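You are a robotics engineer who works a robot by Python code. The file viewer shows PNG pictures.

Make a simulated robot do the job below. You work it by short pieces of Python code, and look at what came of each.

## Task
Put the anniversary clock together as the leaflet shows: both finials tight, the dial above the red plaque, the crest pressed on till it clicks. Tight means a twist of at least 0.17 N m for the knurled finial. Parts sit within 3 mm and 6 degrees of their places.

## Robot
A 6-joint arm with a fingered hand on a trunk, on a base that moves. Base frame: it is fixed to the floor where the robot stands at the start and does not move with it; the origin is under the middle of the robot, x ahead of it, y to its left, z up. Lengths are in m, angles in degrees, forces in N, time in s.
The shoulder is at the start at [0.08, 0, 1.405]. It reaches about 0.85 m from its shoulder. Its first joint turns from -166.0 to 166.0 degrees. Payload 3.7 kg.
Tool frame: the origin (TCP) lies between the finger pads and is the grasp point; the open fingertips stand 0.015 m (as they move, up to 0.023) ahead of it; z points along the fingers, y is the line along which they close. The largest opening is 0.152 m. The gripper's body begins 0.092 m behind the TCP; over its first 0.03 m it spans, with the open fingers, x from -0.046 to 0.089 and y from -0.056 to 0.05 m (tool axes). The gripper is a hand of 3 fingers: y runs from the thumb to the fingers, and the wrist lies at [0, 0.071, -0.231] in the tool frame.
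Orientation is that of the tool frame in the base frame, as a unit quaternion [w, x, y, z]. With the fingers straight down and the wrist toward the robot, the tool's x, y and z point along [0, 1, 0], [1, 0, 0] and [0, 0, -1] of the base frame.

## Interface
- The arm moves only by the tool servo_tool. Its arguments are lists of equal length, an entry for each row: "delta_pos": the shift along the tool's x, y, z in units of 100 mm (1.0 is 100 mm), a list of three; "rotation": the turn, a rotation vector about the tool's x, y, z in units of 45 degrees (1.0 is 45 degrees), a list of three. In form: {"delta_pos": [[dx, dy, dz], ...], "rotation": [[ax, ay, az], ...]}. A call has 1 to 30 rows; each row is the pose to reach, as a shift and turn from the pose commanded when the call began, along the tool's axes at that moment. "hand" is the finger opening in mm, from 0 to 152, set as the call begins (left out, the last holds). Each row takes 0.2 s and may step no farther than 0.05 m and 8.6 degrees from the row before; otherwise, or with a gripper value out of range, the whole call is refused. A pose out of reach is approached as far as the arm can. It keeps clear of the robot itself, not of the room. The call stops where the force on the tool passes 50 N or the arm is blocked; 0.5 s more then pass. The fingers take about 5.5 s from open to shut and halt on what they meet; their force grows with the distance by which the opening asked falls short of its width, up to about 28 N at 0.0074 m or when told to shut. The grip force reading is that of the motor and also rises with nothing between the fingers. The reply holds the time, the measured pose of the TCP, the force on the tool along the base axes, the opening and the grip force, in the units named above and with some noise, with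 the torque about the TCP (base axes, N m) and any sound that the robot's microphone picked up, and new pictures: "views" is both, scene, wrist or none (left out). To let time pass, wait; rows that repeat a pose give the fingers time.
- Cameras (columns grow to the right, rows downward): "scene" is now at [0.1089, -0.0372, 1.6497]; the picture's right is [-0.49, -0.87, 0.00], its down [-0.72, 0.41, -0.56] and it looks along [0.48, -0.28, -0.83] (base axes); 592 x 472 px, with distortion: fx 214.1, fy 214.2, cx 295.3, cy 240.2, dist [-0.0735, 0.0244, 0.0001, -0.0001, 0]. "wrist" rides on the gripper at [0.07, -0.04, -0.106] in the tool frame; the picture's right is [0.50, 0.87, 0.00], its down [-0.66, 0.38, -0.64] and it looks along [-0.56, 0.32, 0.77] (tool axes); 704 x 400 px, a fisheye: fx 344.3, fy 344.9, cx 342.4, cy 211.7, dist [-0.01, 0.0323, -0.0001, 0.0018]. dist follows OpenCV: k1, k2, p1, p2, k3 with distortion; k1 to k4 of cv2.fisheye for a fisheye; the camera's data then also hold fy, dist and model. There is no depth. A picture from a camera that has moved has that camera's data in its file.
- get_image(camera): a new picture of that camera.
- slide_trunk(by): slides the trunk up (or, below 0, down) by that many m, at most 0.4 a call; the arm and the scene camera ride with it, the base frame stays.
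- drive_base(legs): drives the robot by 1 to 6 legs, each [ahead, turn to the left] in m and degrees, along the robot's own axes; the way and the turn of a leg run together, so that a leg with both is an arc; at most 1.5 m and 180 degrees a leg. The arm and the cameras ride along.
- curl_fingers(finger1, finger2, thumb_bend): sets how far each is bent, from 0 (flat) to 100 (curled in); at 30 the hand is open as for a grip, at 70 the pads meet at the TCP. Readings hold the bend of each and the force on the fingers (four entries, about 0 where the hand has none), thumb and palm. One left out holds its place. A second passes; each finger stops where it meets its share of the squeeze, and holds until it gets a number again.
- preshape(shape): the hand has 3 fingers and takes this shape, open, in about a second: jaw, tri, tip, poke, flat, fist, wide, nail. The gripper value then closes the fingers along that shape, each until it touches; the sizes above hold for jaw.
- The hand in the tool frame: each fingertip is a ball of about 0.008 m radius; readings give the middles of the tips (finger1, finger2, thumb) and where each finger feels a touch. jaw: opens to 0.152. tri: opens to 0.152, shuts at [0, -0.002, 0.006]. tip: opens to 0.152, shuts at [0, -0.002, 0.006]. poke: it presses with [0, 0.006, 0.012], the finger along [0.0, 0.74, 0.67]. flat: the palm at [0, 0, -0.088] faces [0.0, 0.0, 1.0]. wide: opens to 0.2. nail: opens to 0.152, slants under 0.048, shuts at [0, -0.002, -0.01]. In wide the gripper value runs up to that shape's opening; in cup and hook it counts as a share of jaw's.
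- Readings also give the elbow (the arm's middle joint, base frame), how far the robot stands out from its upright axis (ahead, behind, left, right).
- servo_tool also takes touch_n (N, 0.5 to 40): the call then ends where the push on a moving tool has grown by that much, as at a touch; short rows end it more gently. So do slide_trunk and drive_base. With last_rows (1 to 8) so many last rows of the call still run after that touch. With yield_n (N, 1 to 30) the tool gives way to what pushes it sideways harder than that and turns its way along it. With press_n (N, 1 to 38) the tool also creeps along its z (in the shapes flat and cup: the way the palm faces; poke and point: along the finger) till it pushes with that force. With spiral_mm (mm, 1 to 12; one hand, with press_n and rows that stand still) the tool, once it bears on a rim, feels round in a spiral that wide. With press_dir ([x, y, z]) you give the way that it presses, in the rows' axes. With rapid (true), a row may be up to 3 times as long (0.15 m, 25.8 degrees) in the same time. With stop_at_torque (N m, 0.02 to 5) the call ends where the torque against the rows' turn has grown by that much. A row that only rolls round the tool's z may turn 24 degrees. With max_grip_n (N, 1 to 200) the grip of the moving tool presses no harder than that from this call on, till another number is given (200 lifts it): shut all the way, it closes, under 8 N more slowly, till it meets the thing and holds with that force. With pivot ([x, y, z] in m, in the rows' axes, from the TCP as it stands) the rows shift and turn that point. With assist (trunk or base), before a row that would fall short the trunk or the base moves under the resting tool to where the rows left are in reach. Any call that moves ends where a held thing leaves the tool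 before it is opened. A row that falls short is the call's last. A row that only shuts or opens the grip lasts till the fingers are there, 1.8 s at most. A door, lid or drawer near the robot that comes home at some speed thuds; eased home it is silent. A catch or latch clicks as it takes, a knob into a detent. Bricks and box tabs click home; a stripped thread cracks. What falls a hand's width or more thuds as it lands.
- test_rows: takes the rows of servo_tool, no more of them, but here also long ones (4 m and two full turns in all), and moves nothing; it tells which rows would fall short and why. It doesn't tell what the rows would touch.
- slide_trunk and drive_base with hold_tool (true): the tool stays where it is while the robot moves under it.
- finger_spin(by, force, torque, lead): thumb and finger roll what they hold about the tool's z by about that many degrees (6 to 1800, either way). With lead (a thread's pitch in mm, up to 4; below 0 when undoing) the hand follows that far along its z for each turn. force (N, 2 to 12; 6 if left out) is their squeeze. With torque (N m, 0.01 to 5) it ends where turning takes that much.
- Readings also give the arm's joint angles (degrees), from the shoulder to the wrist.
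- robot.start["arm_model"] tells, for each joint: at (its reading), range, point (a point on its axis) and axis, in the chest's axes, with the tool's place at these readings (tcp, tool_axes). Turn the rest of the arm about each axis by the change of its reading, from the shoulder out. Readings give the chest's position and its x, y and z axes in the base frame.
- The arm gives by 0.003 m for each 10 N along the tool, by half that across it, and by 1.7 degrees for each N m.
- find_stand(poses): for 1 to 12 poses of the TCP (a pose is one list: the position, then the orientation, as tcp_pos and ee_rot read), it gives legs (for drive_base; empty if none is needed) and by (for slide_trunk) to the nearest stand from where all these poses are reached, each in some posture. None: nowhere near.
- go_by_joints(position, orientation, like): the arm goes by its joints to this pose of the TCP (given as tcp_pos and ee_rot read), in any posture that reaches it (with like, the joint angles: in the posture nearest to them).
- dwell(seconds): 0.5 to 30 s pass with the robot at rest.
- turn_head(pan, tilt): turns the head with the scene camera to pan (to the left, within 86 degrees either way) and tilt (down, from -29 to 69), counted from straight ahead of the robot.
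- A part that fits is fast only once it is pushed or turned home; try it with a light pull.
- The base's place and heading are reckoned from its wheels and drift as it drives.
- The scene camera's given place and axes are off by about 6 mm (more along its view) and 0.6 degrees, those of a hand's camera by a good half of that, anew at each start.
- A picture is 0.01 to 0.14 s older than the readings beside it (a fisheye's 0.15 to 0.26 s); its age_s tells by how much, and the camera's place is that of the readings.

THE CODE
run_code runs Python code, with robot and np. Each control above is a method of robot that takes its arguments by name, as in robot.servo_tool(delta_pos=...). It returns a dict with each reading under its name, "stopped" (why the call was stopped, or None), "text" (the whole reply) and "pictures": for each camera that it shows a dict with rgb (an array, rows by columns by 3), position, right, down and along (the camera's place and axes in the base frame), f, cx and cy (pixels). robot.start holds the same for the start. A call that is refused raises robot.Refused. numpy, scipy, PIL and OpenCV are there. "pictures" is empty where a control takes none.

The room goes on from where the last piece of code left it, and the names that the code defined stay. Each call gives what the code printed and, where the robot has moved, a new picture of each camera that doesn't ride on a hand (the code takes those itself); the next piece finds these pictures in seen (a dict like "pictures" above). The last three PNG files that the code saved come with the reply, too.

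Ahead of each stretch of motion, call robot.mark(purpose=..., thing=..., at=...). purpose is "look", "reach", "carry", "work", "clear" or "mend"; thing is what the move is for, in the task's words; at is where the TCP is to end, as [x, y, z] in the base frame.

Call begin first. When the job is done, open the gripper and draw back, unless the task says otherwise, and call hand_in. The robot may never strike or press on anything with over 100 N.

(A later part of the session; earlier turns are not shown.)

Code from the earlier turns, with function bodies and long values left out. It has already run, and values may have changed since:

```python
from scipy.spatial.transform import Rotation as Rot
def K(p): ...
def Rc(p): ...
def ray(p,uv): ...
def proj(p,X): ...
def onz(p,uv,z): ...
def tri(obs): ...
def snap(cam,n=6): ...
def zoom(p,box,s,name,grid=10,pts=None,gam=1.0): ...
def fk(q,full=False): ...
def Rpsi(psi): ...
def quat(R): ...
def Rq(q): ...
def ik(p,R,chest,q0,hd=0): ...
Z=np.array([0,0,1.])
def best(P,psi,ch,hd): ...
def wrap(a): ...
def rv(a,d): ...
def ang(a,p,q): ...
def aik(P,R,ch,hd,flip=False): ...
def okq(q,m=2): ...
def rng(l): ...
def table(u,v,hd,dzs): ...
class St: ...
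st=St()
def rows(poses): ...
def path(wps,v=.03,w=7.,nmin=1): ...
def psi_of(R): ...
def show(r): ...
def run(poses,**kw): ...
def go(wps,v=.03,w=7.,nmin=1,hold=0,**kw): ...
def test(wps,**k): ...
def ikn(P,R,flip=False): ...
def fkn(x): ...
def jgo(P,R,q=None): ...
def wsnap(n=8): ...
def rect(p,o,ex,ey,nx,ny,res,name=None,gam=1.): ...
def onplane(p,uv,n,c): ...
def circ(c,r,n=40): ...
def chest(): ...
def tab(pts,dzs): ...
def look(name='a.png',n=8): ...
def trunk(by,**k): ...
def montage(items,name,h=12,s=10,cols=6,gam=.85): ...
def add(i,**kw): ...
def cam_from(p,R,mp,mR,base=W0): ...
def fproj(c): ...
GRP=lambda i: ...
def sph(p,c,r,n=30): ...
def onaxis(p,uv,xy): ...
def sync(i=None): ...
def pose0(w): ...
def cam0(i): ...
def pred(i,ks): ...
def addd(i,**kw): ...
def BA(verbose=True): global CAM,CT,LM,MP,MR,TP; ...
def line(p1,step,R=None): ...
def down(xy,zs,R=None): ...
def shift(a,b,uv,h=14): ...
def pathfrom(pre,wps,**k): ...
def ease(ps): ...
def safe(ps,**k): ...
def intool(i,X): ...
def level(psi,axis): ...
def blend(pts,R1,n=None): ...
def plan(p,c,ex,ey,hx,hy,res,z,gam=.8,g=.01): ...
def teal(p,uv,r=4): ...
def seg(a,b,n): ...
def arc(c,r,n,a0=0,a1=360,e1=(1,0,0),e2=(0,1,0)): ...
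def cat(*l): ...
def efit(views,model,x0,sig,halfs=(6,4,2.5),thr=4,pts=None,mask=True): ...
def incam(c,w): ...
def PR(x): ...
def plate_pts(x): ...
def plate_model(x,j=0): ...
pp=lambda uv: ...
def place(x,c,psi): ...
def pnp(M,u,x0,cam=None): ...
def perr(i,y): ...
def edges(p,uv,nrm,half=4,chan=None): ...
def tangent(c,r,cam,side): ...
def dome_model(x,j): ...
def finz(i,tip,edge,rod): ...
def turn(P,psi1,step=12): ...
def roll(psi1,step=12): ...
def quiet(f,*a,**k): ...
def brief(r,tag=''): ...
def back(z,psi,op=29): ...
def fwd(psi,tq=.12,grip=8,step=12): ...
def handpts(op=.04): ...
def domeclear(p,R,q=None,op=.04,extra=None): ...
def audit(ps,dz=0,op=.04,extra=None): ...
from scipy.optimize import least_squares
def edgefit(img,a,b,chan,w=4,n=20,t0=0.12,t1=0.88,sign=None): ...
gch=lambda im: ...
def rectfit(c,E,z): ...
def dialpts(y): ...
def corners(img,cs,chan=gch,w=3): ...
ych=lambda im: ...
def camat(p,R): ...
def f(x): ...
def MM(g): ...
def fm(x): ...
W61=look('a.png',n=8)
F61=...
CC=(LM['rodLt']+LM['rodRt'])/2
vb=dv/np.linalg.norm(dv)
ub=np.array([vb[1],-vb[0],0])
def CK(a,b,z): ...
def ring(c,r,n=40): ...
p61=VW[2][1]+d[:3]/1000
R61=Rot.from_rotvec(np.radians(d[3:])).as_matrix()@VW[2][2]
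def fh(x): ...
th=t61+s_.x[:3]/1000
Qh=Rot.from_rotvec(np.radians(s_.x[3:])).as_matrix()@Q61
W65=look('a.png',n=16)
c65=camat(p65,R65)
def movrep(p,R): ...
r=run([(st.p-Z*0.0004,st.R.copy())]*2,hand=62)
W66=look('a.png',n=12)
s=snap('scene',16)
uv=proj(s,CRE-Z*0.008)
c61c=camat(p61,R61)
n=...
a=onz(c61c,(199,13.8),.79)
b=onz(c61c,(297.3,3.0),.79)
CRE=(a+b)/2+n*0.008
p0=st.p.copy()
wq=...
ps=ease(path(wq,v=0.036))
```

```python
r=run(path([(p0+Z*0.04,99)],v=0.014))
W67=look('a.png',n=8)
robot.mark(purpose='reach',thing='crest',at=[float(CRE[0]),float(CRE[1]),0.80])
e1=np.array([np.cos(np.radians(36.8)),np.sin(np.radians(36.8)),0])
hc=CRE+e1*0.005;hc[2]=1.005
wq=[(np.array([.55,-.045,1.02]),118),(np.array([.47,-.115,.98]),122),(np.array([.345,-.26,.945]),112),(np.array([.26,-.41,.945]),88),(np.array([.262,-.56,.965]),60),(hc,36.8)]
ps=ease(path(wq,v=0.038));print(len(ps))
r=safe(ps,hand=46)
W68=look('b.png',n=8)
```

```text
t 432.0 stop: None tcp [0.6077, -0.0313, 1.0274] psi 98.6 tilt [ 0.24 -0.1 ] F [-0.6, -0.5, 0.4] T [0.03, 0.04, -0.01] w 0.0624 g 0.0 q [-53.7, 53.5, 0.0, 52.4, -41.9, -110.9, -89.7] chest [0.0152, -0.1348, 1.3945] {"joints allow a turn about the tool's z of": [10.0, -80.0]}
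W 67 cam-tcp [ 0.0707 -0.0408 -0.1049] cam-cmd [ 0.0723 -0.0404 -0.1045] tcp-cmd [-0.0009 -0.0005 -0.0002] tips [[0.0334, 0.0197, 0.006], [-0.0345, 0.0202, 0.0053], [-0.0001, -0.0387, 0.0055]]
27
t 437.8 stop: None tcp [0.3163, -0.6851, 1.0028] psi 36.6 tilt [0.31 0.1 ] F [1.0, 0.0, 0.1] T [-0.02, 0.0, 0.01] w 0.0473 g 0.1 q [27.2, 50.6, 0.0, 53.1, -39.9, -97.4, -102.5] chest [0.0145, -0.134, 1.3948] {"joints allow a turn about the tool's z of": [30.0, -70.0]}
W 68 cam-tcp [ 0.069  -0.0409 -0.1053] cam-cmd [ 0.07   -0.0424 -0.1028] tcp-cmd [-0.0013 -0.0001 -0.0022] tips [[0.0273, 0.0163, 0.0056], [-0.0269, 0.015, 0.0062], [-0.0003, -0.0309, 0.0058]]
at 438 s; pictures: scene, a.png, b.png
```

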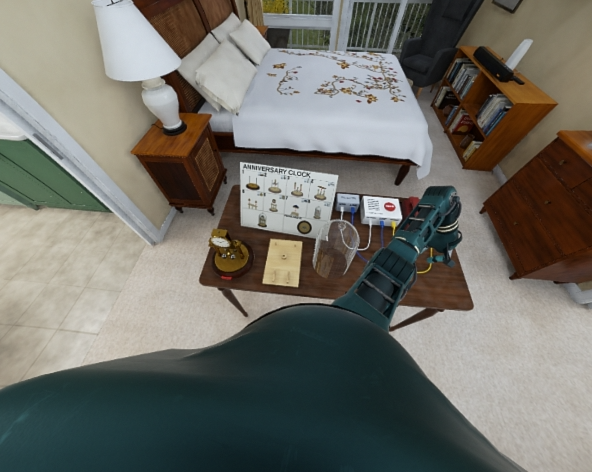

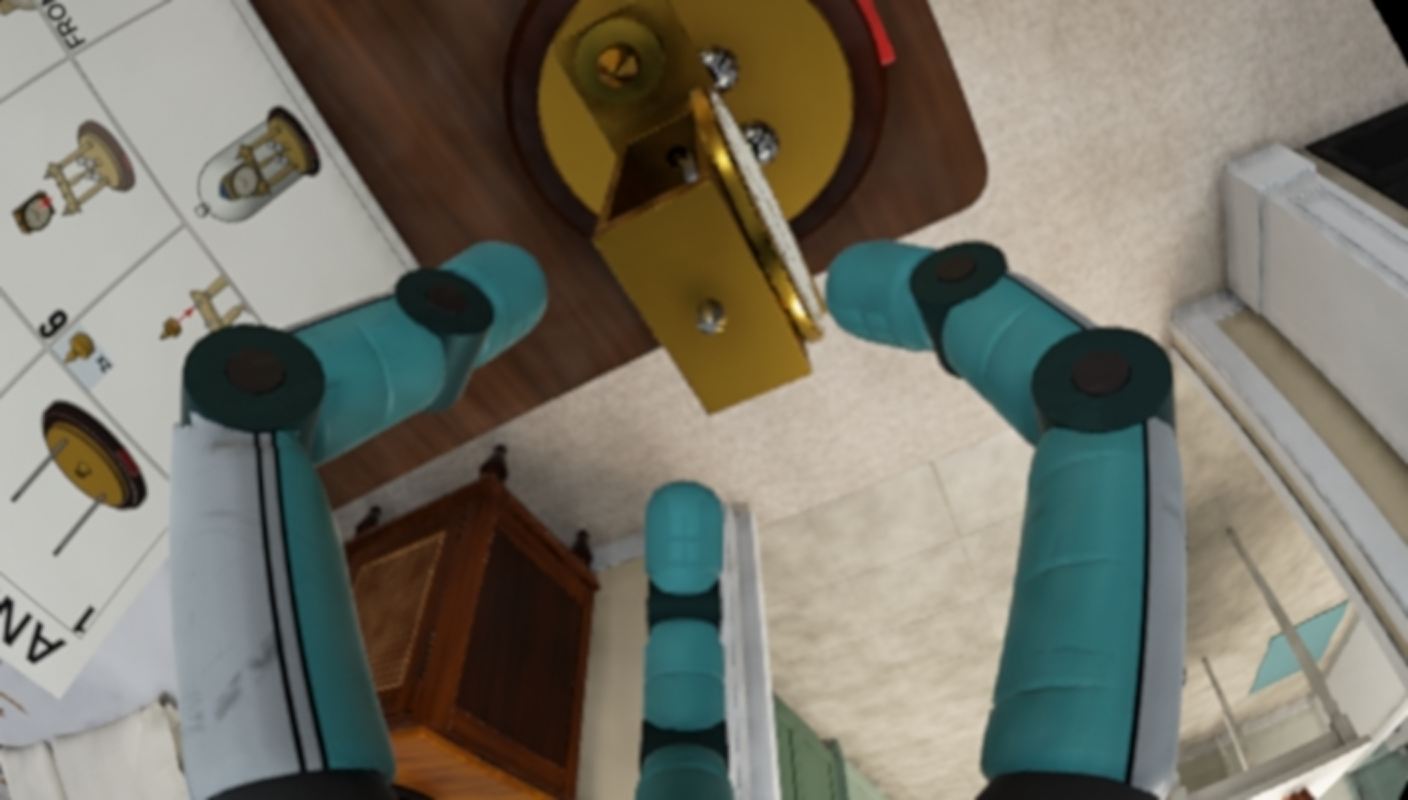

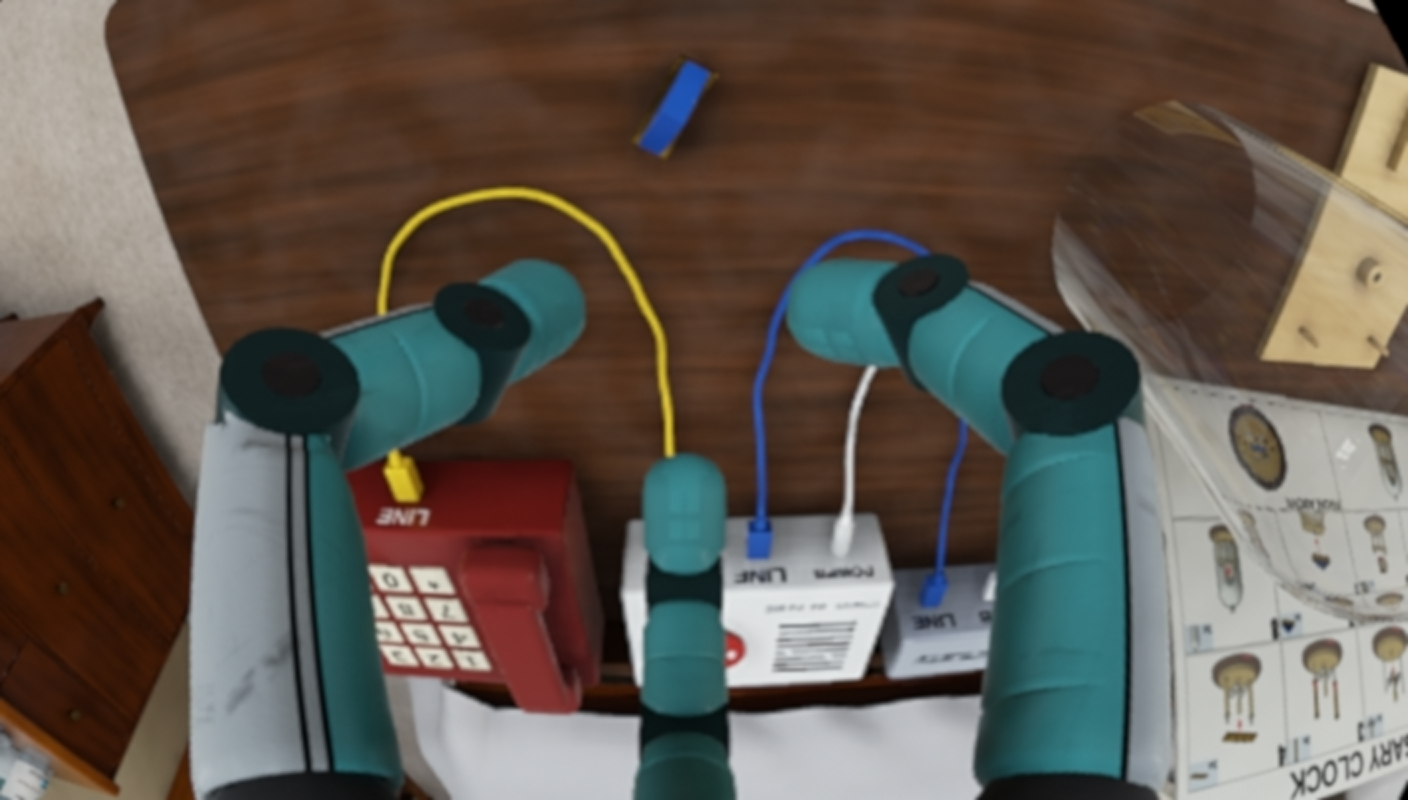

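```python
S68=snap('scene',16)
zoom(S68,(195,215,265,290),13,'c.png',gam=0.8)
r=trunk(-0.16)
W69=look('a.png',n=16)
S69=snap('scene',16)
zoom(W69,(275,40,405,170),8,'b.png',gam=0.7)
```

```text
t 440.3 stop: None tcp [0.3173, -0.6845, 0.8423] psi 36.8 tilt [0.41 0.05] F [-0.1, -0.8, 0.1] T [0.0, -0.03, -0.01] w 0.0473 g 0.1 q [27.3, 50.6, 0.0, 53.2, -39.9, -97.4, -102.6] chest [0.0153, -0.136, 1.2351] {}
W 69 cam-tcp [ 0.0696 -0.0423 -0.105 ] cam-cmd [ 0.0705 -0.0429 -0.1015] tcp-cmd [-0.0003  0.0005 -0.003 ] tips [[0.0273, 0.0163, 0.0056], [-0.0269, 0.015, 0.0062], [-0.0003, -0.0309, 0.0058]]
at 440 s; pictures: scene, c.png, a.png, b.png
```

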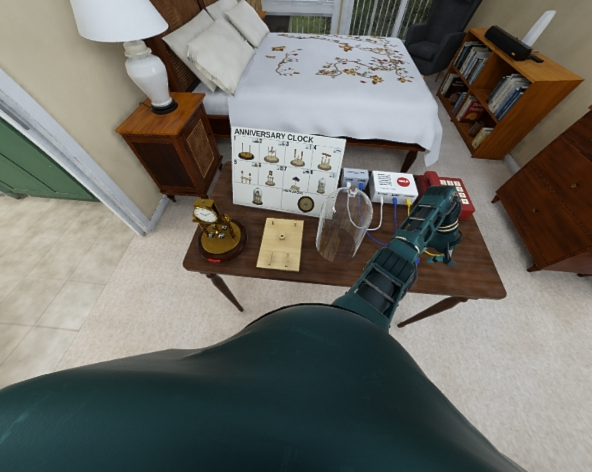

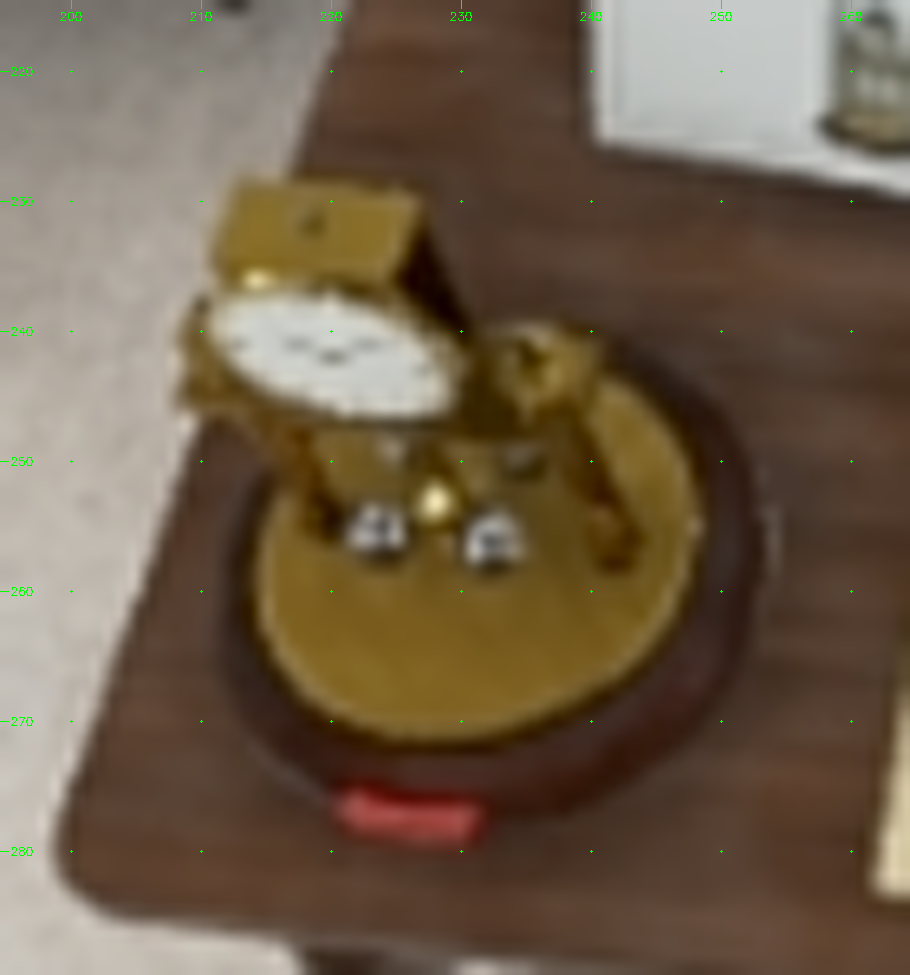

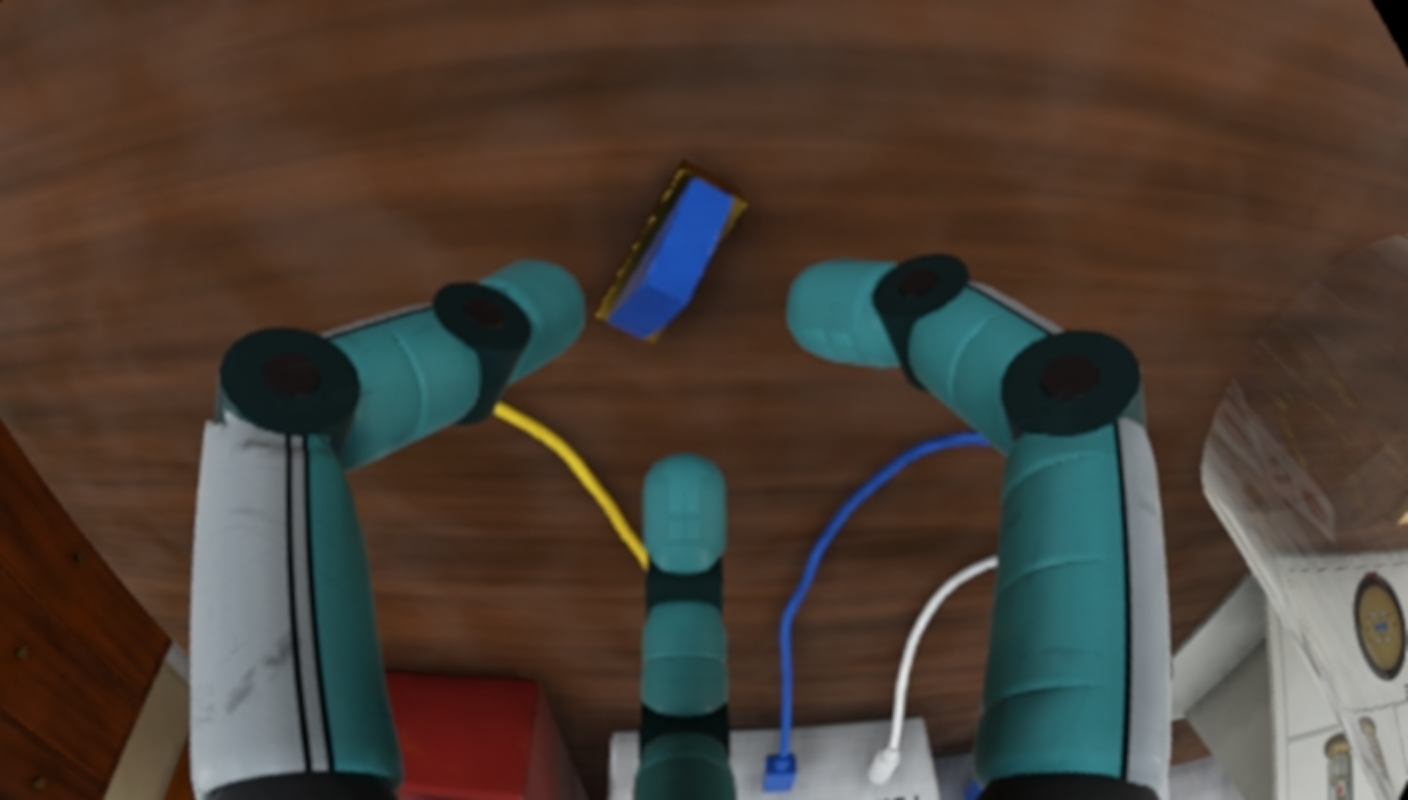

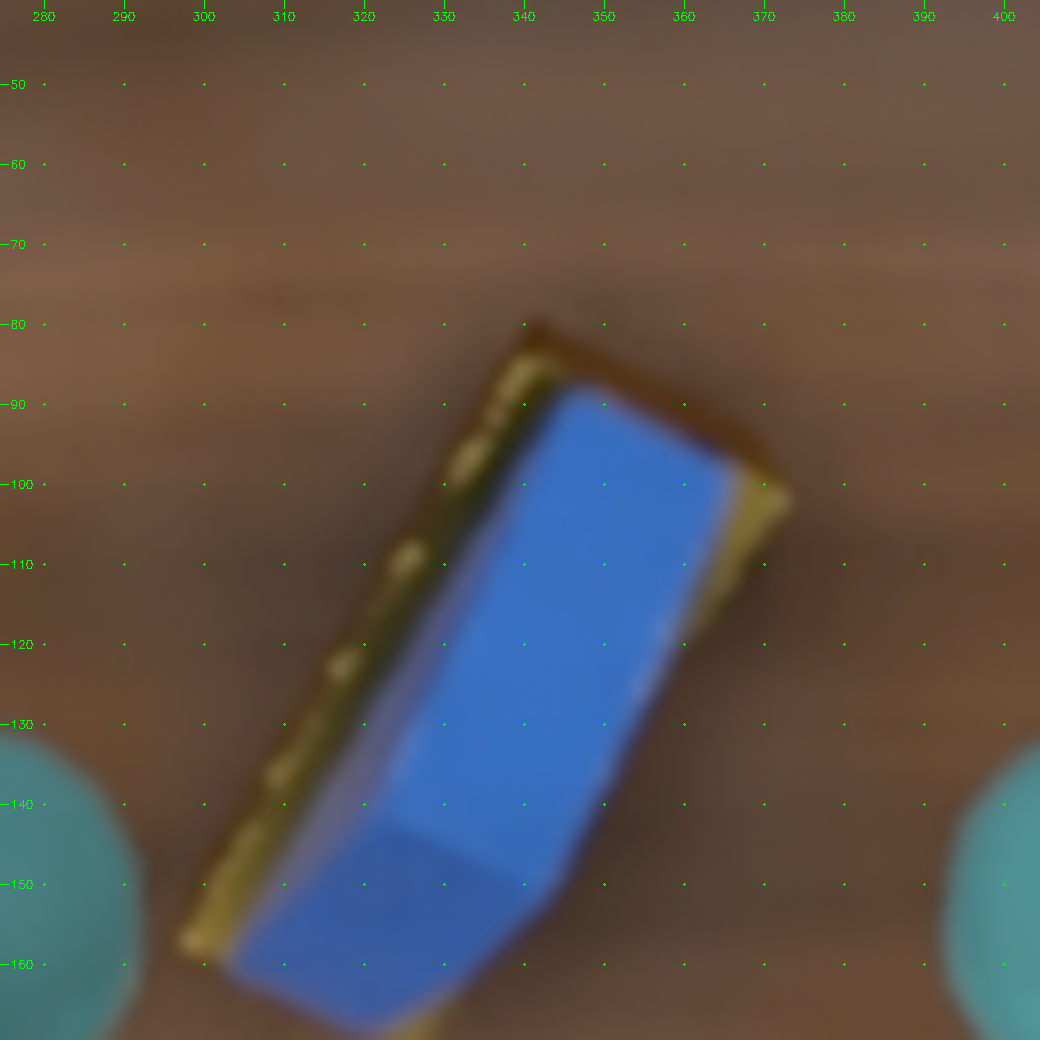

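```python
zoom(W69,(285,72,385,177),10,'a.png',gam=0.6)
zoom(W68,(308,22,368,84),16,'b.png',gam=0.6)
```

```text
at 440 s; pictures: a.png, b.png
```

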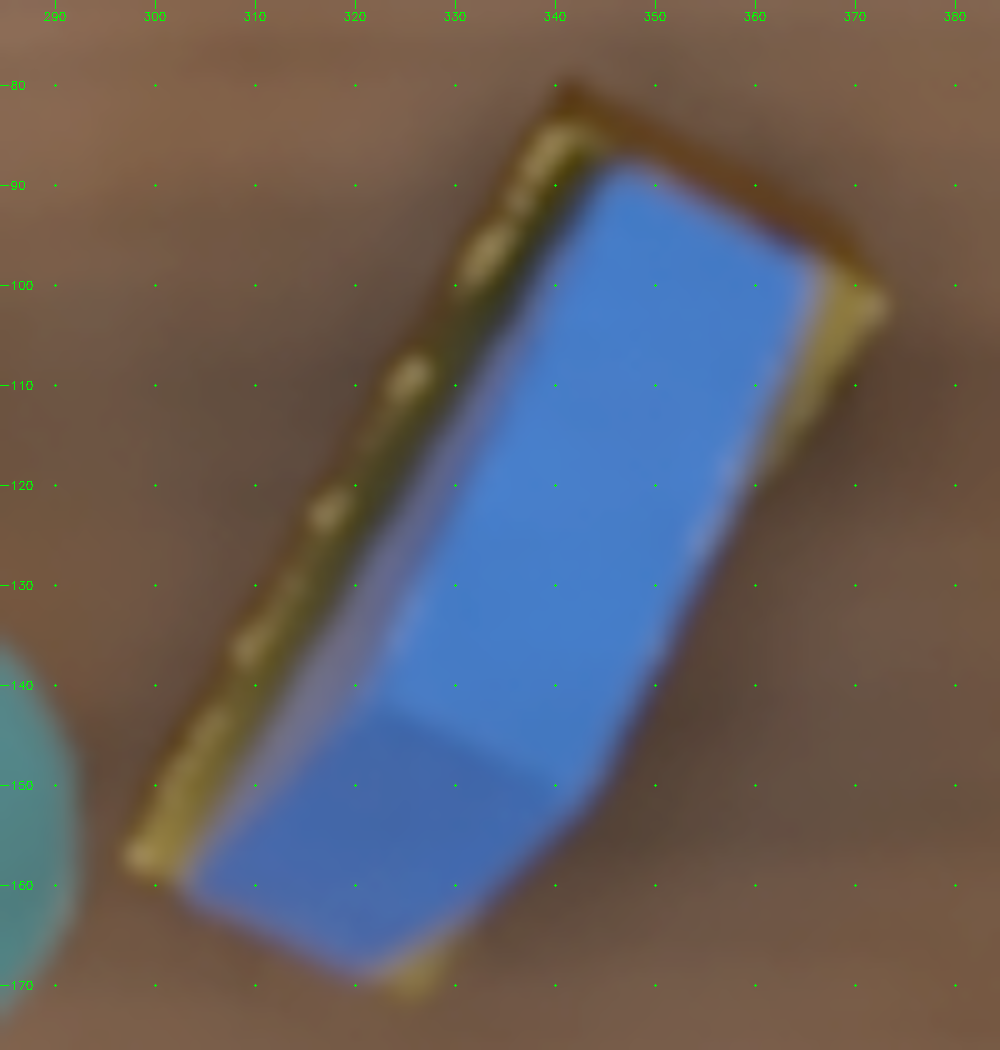

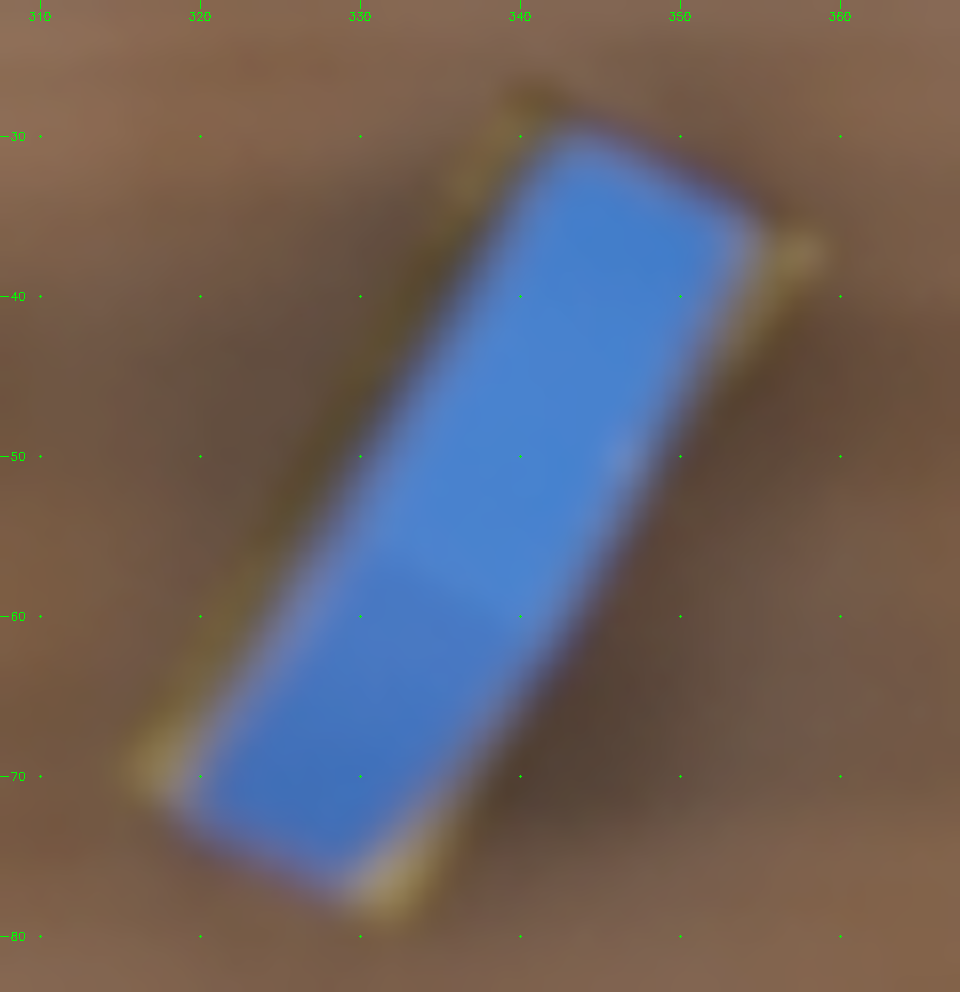

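```python
def CM(g):
    a,b,hf,gg,gb,hg=g
    return dict(f1=(-a,b,0),f2=(a,b,0),f3=(a,-b,0),f4=(-a,-b,0),b1=(-a,b,-hf),b2=(a,b,-hf),g1=(-gg,gb,0),g2=(gg,gb,0),g3=(gg,-gb,0),g4=(-gg,-gb,0),r1=(-gg,0,hg),r2=(gg,0,hg))
V69=dict(f1=(340.0,83.3),f2=(373.7,101.2),f3=(327.0,171.7),f4=(296.6,158.3),b1=(341,79.3),b2=(371.5,95.5),g1=(345.6,86.5),g2=(367.3,98),g3=(321.5,169.8),g4=(302,160.8),r1=(321.7,141),r2=(344,151.3))
V68=dict(f1=(340,27.5),f2=(359.3,36.3),f3=(332.8,79.8),f4=(314.8,71.2),g1=(343,28.8),g2=(355.6,35.3),g3=(329.5,78.3),g4=(317.8,72.7),r1=(329.7,55),r2=(342.3,61.3))
V61=dict(f3=(199,13.8),f2=(297.3,3.0))
p68,R68=pose0(W68);p69,R69=pose0(W69)
Rm_=Rot.from_matrix([R68,R69]).mean().as_matrix(); pm=(p68-Z*0.16+p69)/2
CV=[(V69,pm,Rm_),(V68,pm+Z*0.16,Rm_),(V61,p61,R61)]
def fc(x):
    M=CM(x[4:10]);Rm=Rot.from_euler('z',x[3],degrees=True).as_matrix();out=[]
    for j,(U,p,R) in enumerate(CV):
        d=x[10+6*j:16+6*j]
        cc=camat(p+d[:3]/1000,Rot.from_rotvec(np.radians(d[3:])).as_matrix()@R)
        for k in U: out+=list((proj(cc,(x[:3]+Rm@np.array(M[k]))/1000)-U[k])/0.4)
        out+=list(d[:3]/0.5)+list(d[3:]/0.12)
    out.append((x[2]-x[6]-783)/1.5)
    return np.array(out)
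s_=least_squares(fc,np.r_[313.6,-688,790,36.8,9,24,7,6,24,16,np.zeros(18)])
print(s_.x.round(2),np.sqrt(np.diag(np.linalg.inv(s_.jac.T@s_.jac))).round(2),s_.fun.round(1)); xc=s_.x.copy()
```

```text
[ 313.36 -688.75  788.87   37.37    9.29   24.3     7.07    6.1    24.25   16.43   -0.53    0.05    0.41    0.04   -0.02   -0.04    0.21   -0.26
   -0.22   -0.04   -0.03   -0.02    0.32    0.21   -0.06    0.02   -0.02    0.08] [0.48 0.39 1.17 0.15 0.1  0.18 0.5  0.08 0.18 0.34 0.37 0.33 0.44 0.11 0.12 0.11 0.39 0.38 0.49 0.1  0.1  0.11 0.37 0.34 0.46 0.12 0.12 0.11] [ 0.9  0.2 -0.9 -0.7 -0.4  1.1  0.1  0.4 -1.7 -1.1  1.6  0.9  1.2 -0.1  1.1 -0.   0.7 -0.2 -0.1 -0.1 -1.6 -0.9 -0.8  0.4 -1.1  0.1  0.8  0.3 -0.2
 -0.3  0.9 -0.7 -2.5  1.5 -0.9 -0.3  0.9 -0.5  1.1  0.3 -1.  -0.1  0.1 -0.4  0.9 -0.7  0.7  0.5 -0.4  0.6  0.4 -0.5 -0.4 -0.4 -0.2 -0.2  0.5  1.1
 -0.3 -0.8  0.6  0.4 -0.1  0.1 -0.2  0.7 -0.8]
at 440 s; pictures: none, as the robot has not moved
```

```python
d=xc[10:16]; st.p=pm+d[:3]/1000; st.R=Rot.from_rotvec(np.radians(d[3:])).as_matrix()@Rm_
e1=np.array([np.cos(np.radians(xc[3])),np.sin(np.radians(xc[3])),0])
tg=xc[:3]/1000+e1*0.0045; tg[2]=0.8008
ps=ease(path([(tg+Z*0.02,xc[3]),(tg,xc[3])],v=0.007))
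r=safe(ps,touch_n=4)
print(r['finger forces'])
W70=look('a.png',n=16)
p70,R70=pose0(W70);c70=camat(p70,R70)
Mc={k:np.array(v,float) for k,v in CM(xc[4:10]).items()}
Rc_=Rot.from_euler('z',xc[3],degrees=True).as_matrix()
zoom(W70,(265,95,400,235),7,'b.png',gam=0.6,pts=[proj(c70,(xc[:3]+Rc_@v)/1000) for v in Mc.values()])
print({k:proj(c70,(xc[:3]+Rc_@v)/1000).round(1) for k,v in Mc.items()})
```

```text
t 442.7 stop: None tcp [0.3166, -0.6864, 0.8005] psi 37.1 tilt [-0.26  0.26] F [-0.2, 0.0, 0.8] T [-0.02, 0.01, -0.01] w 0.0473 g 0.0 q [27.1, 50.8, 0.0, 43.4, -39.8, -90.1, -97.0] chest [0.0154, -0.1361, 1.2351] {"joints allow a turn about the tool's z of": [10.0, -70.0]}
[0.1, 0.0, 0.0, 0.0, 0.1, 0.1]
W 70 cam-tcp [ 0.0695 -0.04   -0.1042] cam-cmd [ 0.0689 -0.0401 -0.1044] tcp-cmd [-0.0003 -0.0004 -0.0003] tips [[0.0273, 0.0163, 0.0056], [-0.0269, 0.015, 0.0062], [-0.0003, -0.0309, 0.0058]]
{'f1': array([342.6, 117.2]), 'f2': array([384.5, 139.6]), 'f3': array([324.7, 222.5]), 'f4': array([287.6, 206.7]), 'b1': array([342.5, 109.9]), 'b2': array([382.6, 131.5]), 'g1': array([350. , 121.2]), 'g2': array([377.5, 135.9]), 'g3': array([318.5, 219.8]), 'g4': array([294.1, 209.4]), 'r1': array([317.2, 193.1]), 'r2': array([346.1, 206. ])}
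at 443 s; pictures: scene, a.png, b.png
```

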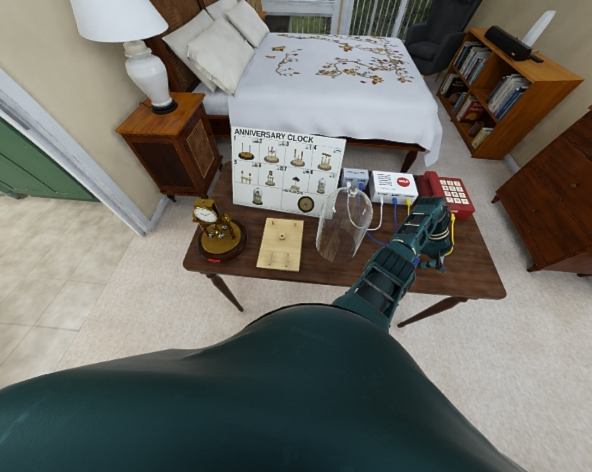

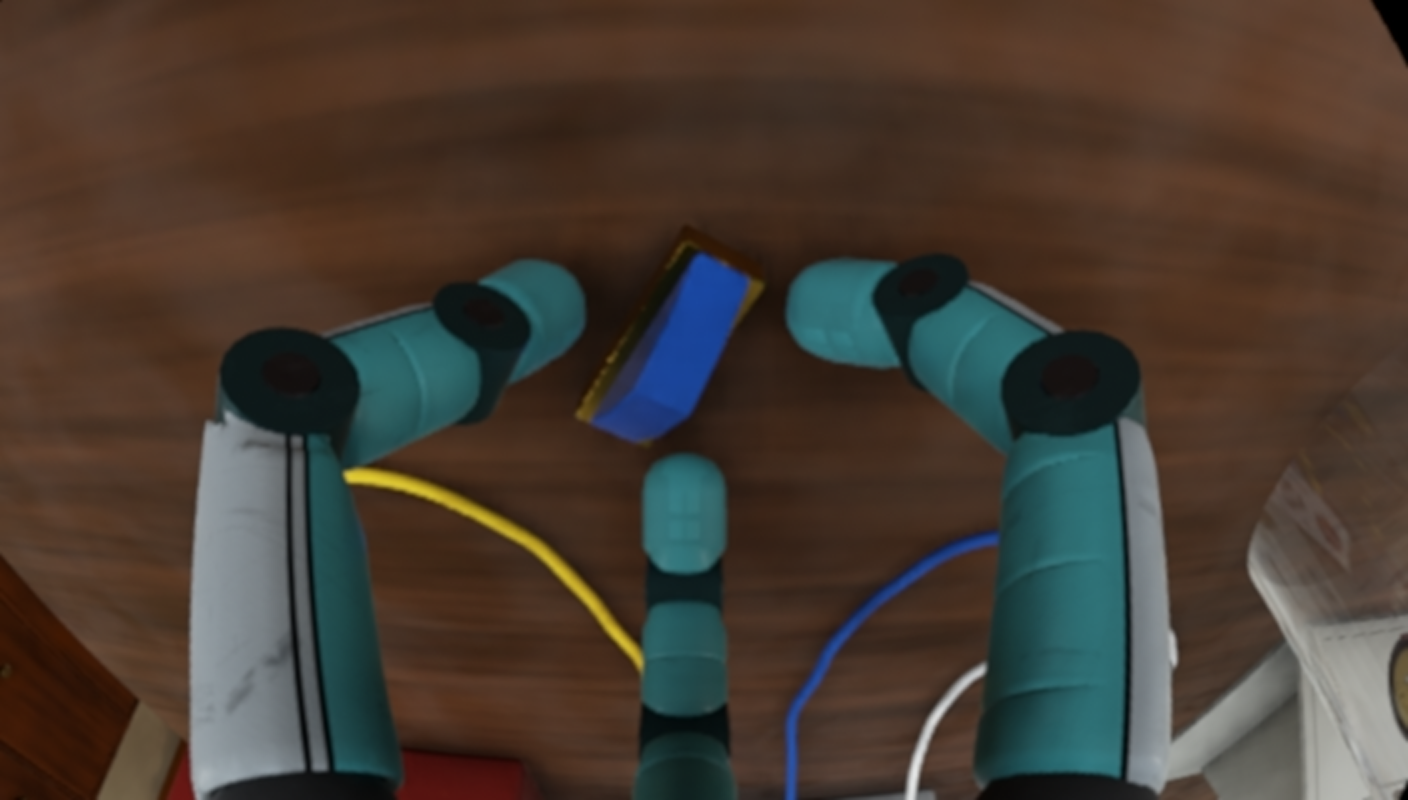

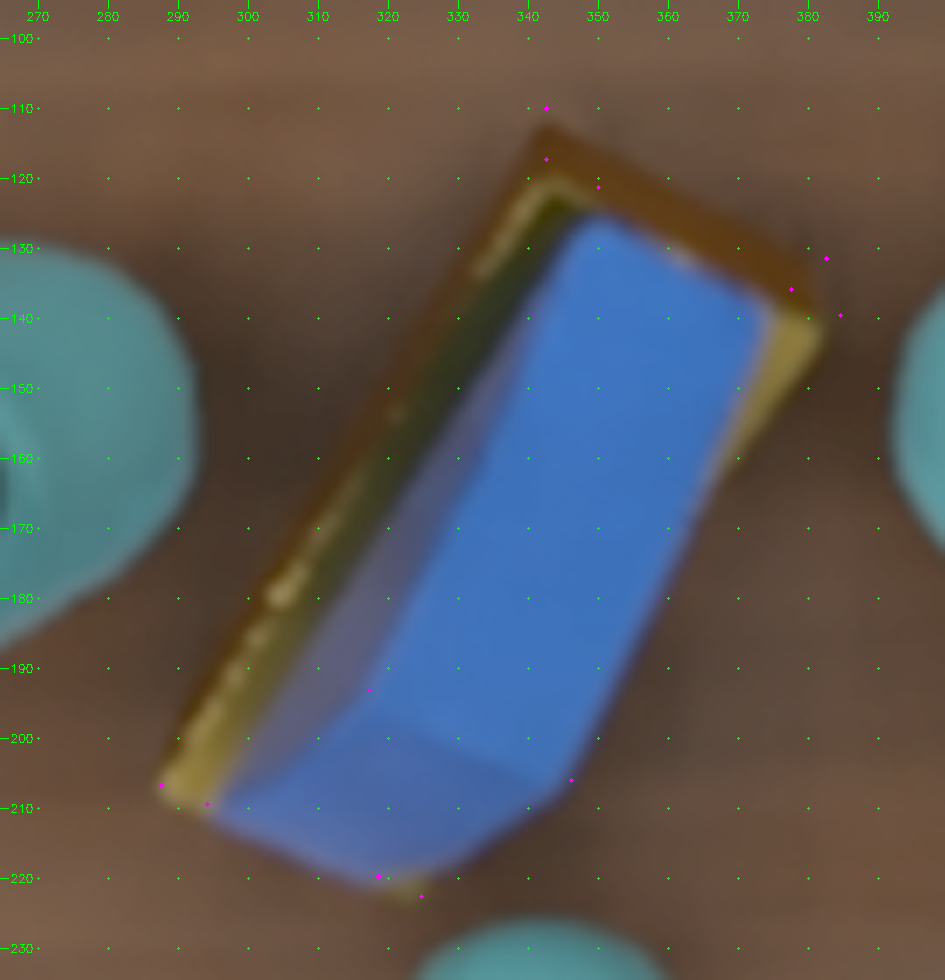

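```python
V70=dict(f1=(342.6,119.0),f2=(382.8,141.5),f3=(324.2,224),f4=(286.3,207.8),b1=(342.4,111.5),b2=(380.3,132.5),g1=(349,123.8),g2=(375.3,138.5),g3=(318,222),g4=(293.5,211),r1=(316.5,194.5),r2=(345.3,207.5))
CV=CV[:3]+[(V70,(st.p+p70)/2,Rot.from_matrix([R70,st.R]).mean().as_matrix())]
s_=least_squares(fc,np.r_[xc,np.zeros(6)]);xc2=s_.x.copy()
print(s_.x.round(2),np.sqrt(np.diag(np.linalg.inv(s_.jac.T@s_.jac))).round(2)[:10],s_.fun.round(1)[-32:])
Mc={k:np.array(v,float) for k,v in CM(xc2[4:10]).items()}
d=xc2[28:34];p70=CV[3][1]+d[:3]/1000;R70=Rot.from_rotvec(np.radians(d[3:])).as_matrix()@CV[3][2]
t70=R70.T@(xc2[:3]/1000-p70);Q70=R70.T@Rot.from_euler('z',xc2[3],degrees=True).as_matrix()
print(t70*1000,Q70)
```

```text
[ 313.39 -688.87  789.41   37.39    9.19   24.26    7.68    6.07   24.13   16.15   -0.35   -0.13    0.45    0.01   -0.03   -0.02    0.29   -0.36
   -0.25   -0.06   -0.05   -0.02    0.34    0.01    0.01   -0.     -0.02    0.09   -0.29    0.47   -0.07    0.09    0.06   -0.02] [0.43 0.33 0.91 0.12 0.07 0.15 0.28 0.06 0.15 0.2 ] [ 0.7 -1.9  1.4  1.1  0.2 -1.4 -0.4  1.8  1.3 -1.6  0.1  2.3  0.5 -0.2 -0.4  2.5 -0.8 -0.7 -2.3 -0.1 -0.5 -0.4  0.4 -0.9 -0.1 -0.6  0.9 -0.1  0.8
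  0.5 -0.2 -0.8]
[-0.5117 -4.7575 10.8864] [[ 0.0028  1.      0.0046]
 [ 1.     -0.0028  0.    ]
 [ 0.      0.0046 -1.    ]]
at 443 s; pictures: none, as the robot has not moved
```

```python
r=run([(st.p+Z*0.0006,st.R.copy())]*3,hand=8,max_grip_n=14)
print(r['finger forces'],r['fingertips'],r['bend'])
W71=look('a.png',n=16)
zoom(W71,(265,95,400,235),7,'b.png',gam=0.6,pts=list(V70.values()))
```

```text
t 444.6 stop: None tcp [0.3166, -0.685, 0.802] psi 37.1 tilt [-0.05  0.41] F [1.4, 0.1, 1.1] T [-0.01, -0.04, 0.03] w 0.0153 g 13.3 q [27.2, 50.6, 0.0, 44.0, -39.7, -90.4, -97.3] chest [0.0154, -0.1358, 1.2352] {'mean force': [0.58, 0.09, 1.49], 'touch': [[0.0131, 0.0019, 0.0153], [-0.0133, 0.002, 0.0154], [0.0, -0.0144, 0.0076]], "joints allow a turn about the tool's z of": [10.0, -70.0]}
[7.8, 8.5, 0.0, 0.1, 17.3, 0.1] [[0.0122, 0.0074, 0.0049], [-0.0118, 0.0066, 0.0055], [-0.0002, -0.0182, 0.0068]] [67.0, 67.0, 66.0]
W 71 cam-tcp [ 0.0687 -0.0403 -0.1049] cam-cmd [ 0.0692 -0.04   -0.1058] tcp-cmd [-0.0003  0.001   0.0006] tips [[0.0122, 0.0074, 0.0049], [-0.0118, 0.0066, 0.0055], [-0.0002, -0.0182, 0.0068]]
at 445 s; pictures: scene, a.png, b.png
```

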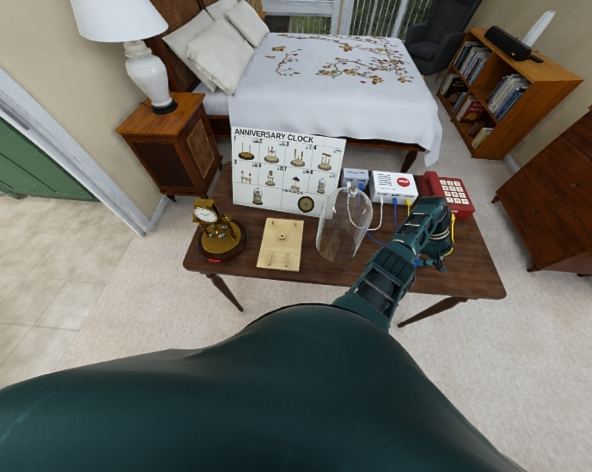

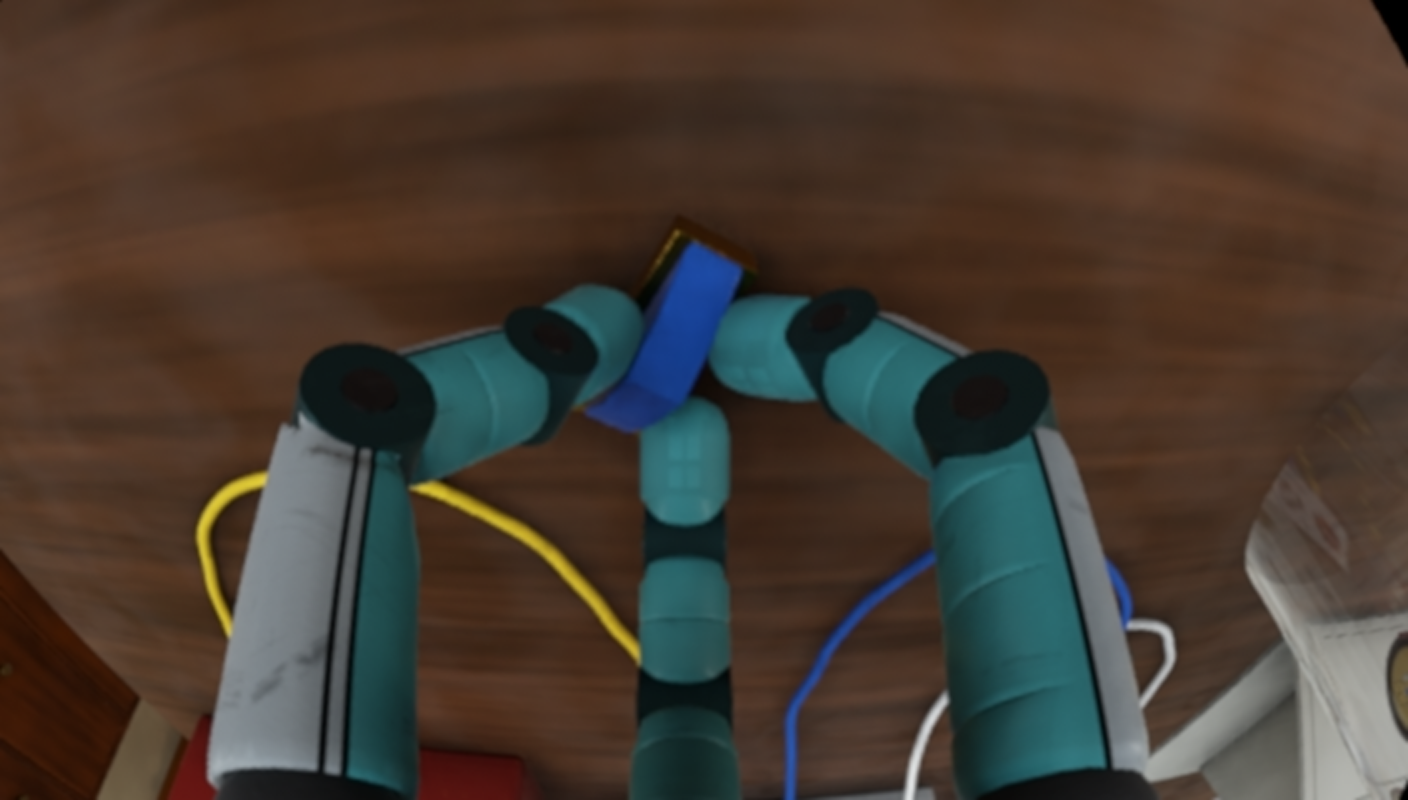

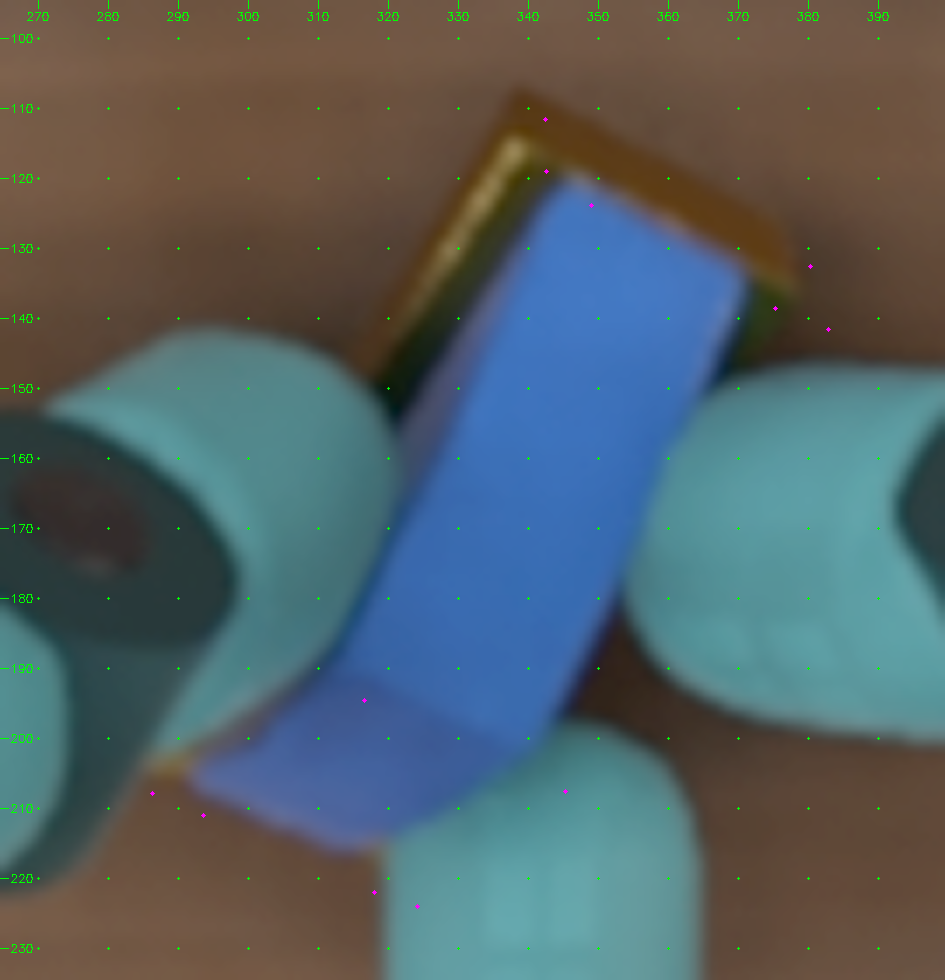

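```python
PIN=CK(0,0,0.995)
robot.mark(purpose='carry',thing='crest',at=[float(PIN[0]-ub[0]*.007),float(PIN[1]-ub[1]*.007),1.022])
r=run(ease(path([(st.p+Z*0.012,st.R.copy())],v=0.004)))
print(r['finger forces'],r['fingertips'],r['bend'])
W72=look('a.png',n=16)
V71=dict(f1=(338,113.5),f2=(379,136),b1=(338.5,106.5),b2=(376.3,127),g1=(345.3,119),g2=(372,133.5),g3=(314.5,217),g4=(291,206),r1=(313.5,189),r2=(341.5,202))
zoom(W72,(265,95,400,235),7,'b.png',gam=0.6,pts=list(V71.values()))
```

```text
t 446.3 stop: None tcp [0.3153, -0.6866, 0.8126] psi 37.1 tilt [-0.05  0.41] F [0.1, -0.1, -1.0] T [0.0, -0.01, 0.0] w 0.0138 g 14.1 q [27.2, 50.5, 0.0, 46.7, -39.8, -92.3, -98.9] chest [0.0154, -0.1362, 1.2351] {'touch': [[0.0123, 0.0005, 0.0141], [-0.011, 0.0006, 0.0143], [-0.0003, -0.0145, 0.0094]], "joints allow a turn about the tool's z of": [20.0, -70.0]}
[10.3, 11.0, 0.1, 0.0, 23.6, 0.0] [[0.0114, 0.0054, 0.0066], [-0.0103, 0.0054, 0.0061], [-0.0002, -0.0182, 0.0068]] [68.0, 68.0, 66.0]
W 72 cam-tcp [ 0.0702 -0.0394 -0.1045] cam-cmd [ 0.0702 -0.0412 -0.104 ] tcp-cmd [-0.0016 -0.0006 -0.0008] tips [[0.0114, 0.0054, 0.0066], [-0.0103, 0.0054, 0.0061], [-0.0002, -0.0182, 0.0068]]
at 446 s; pictures: scene, a.png, b.png
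```

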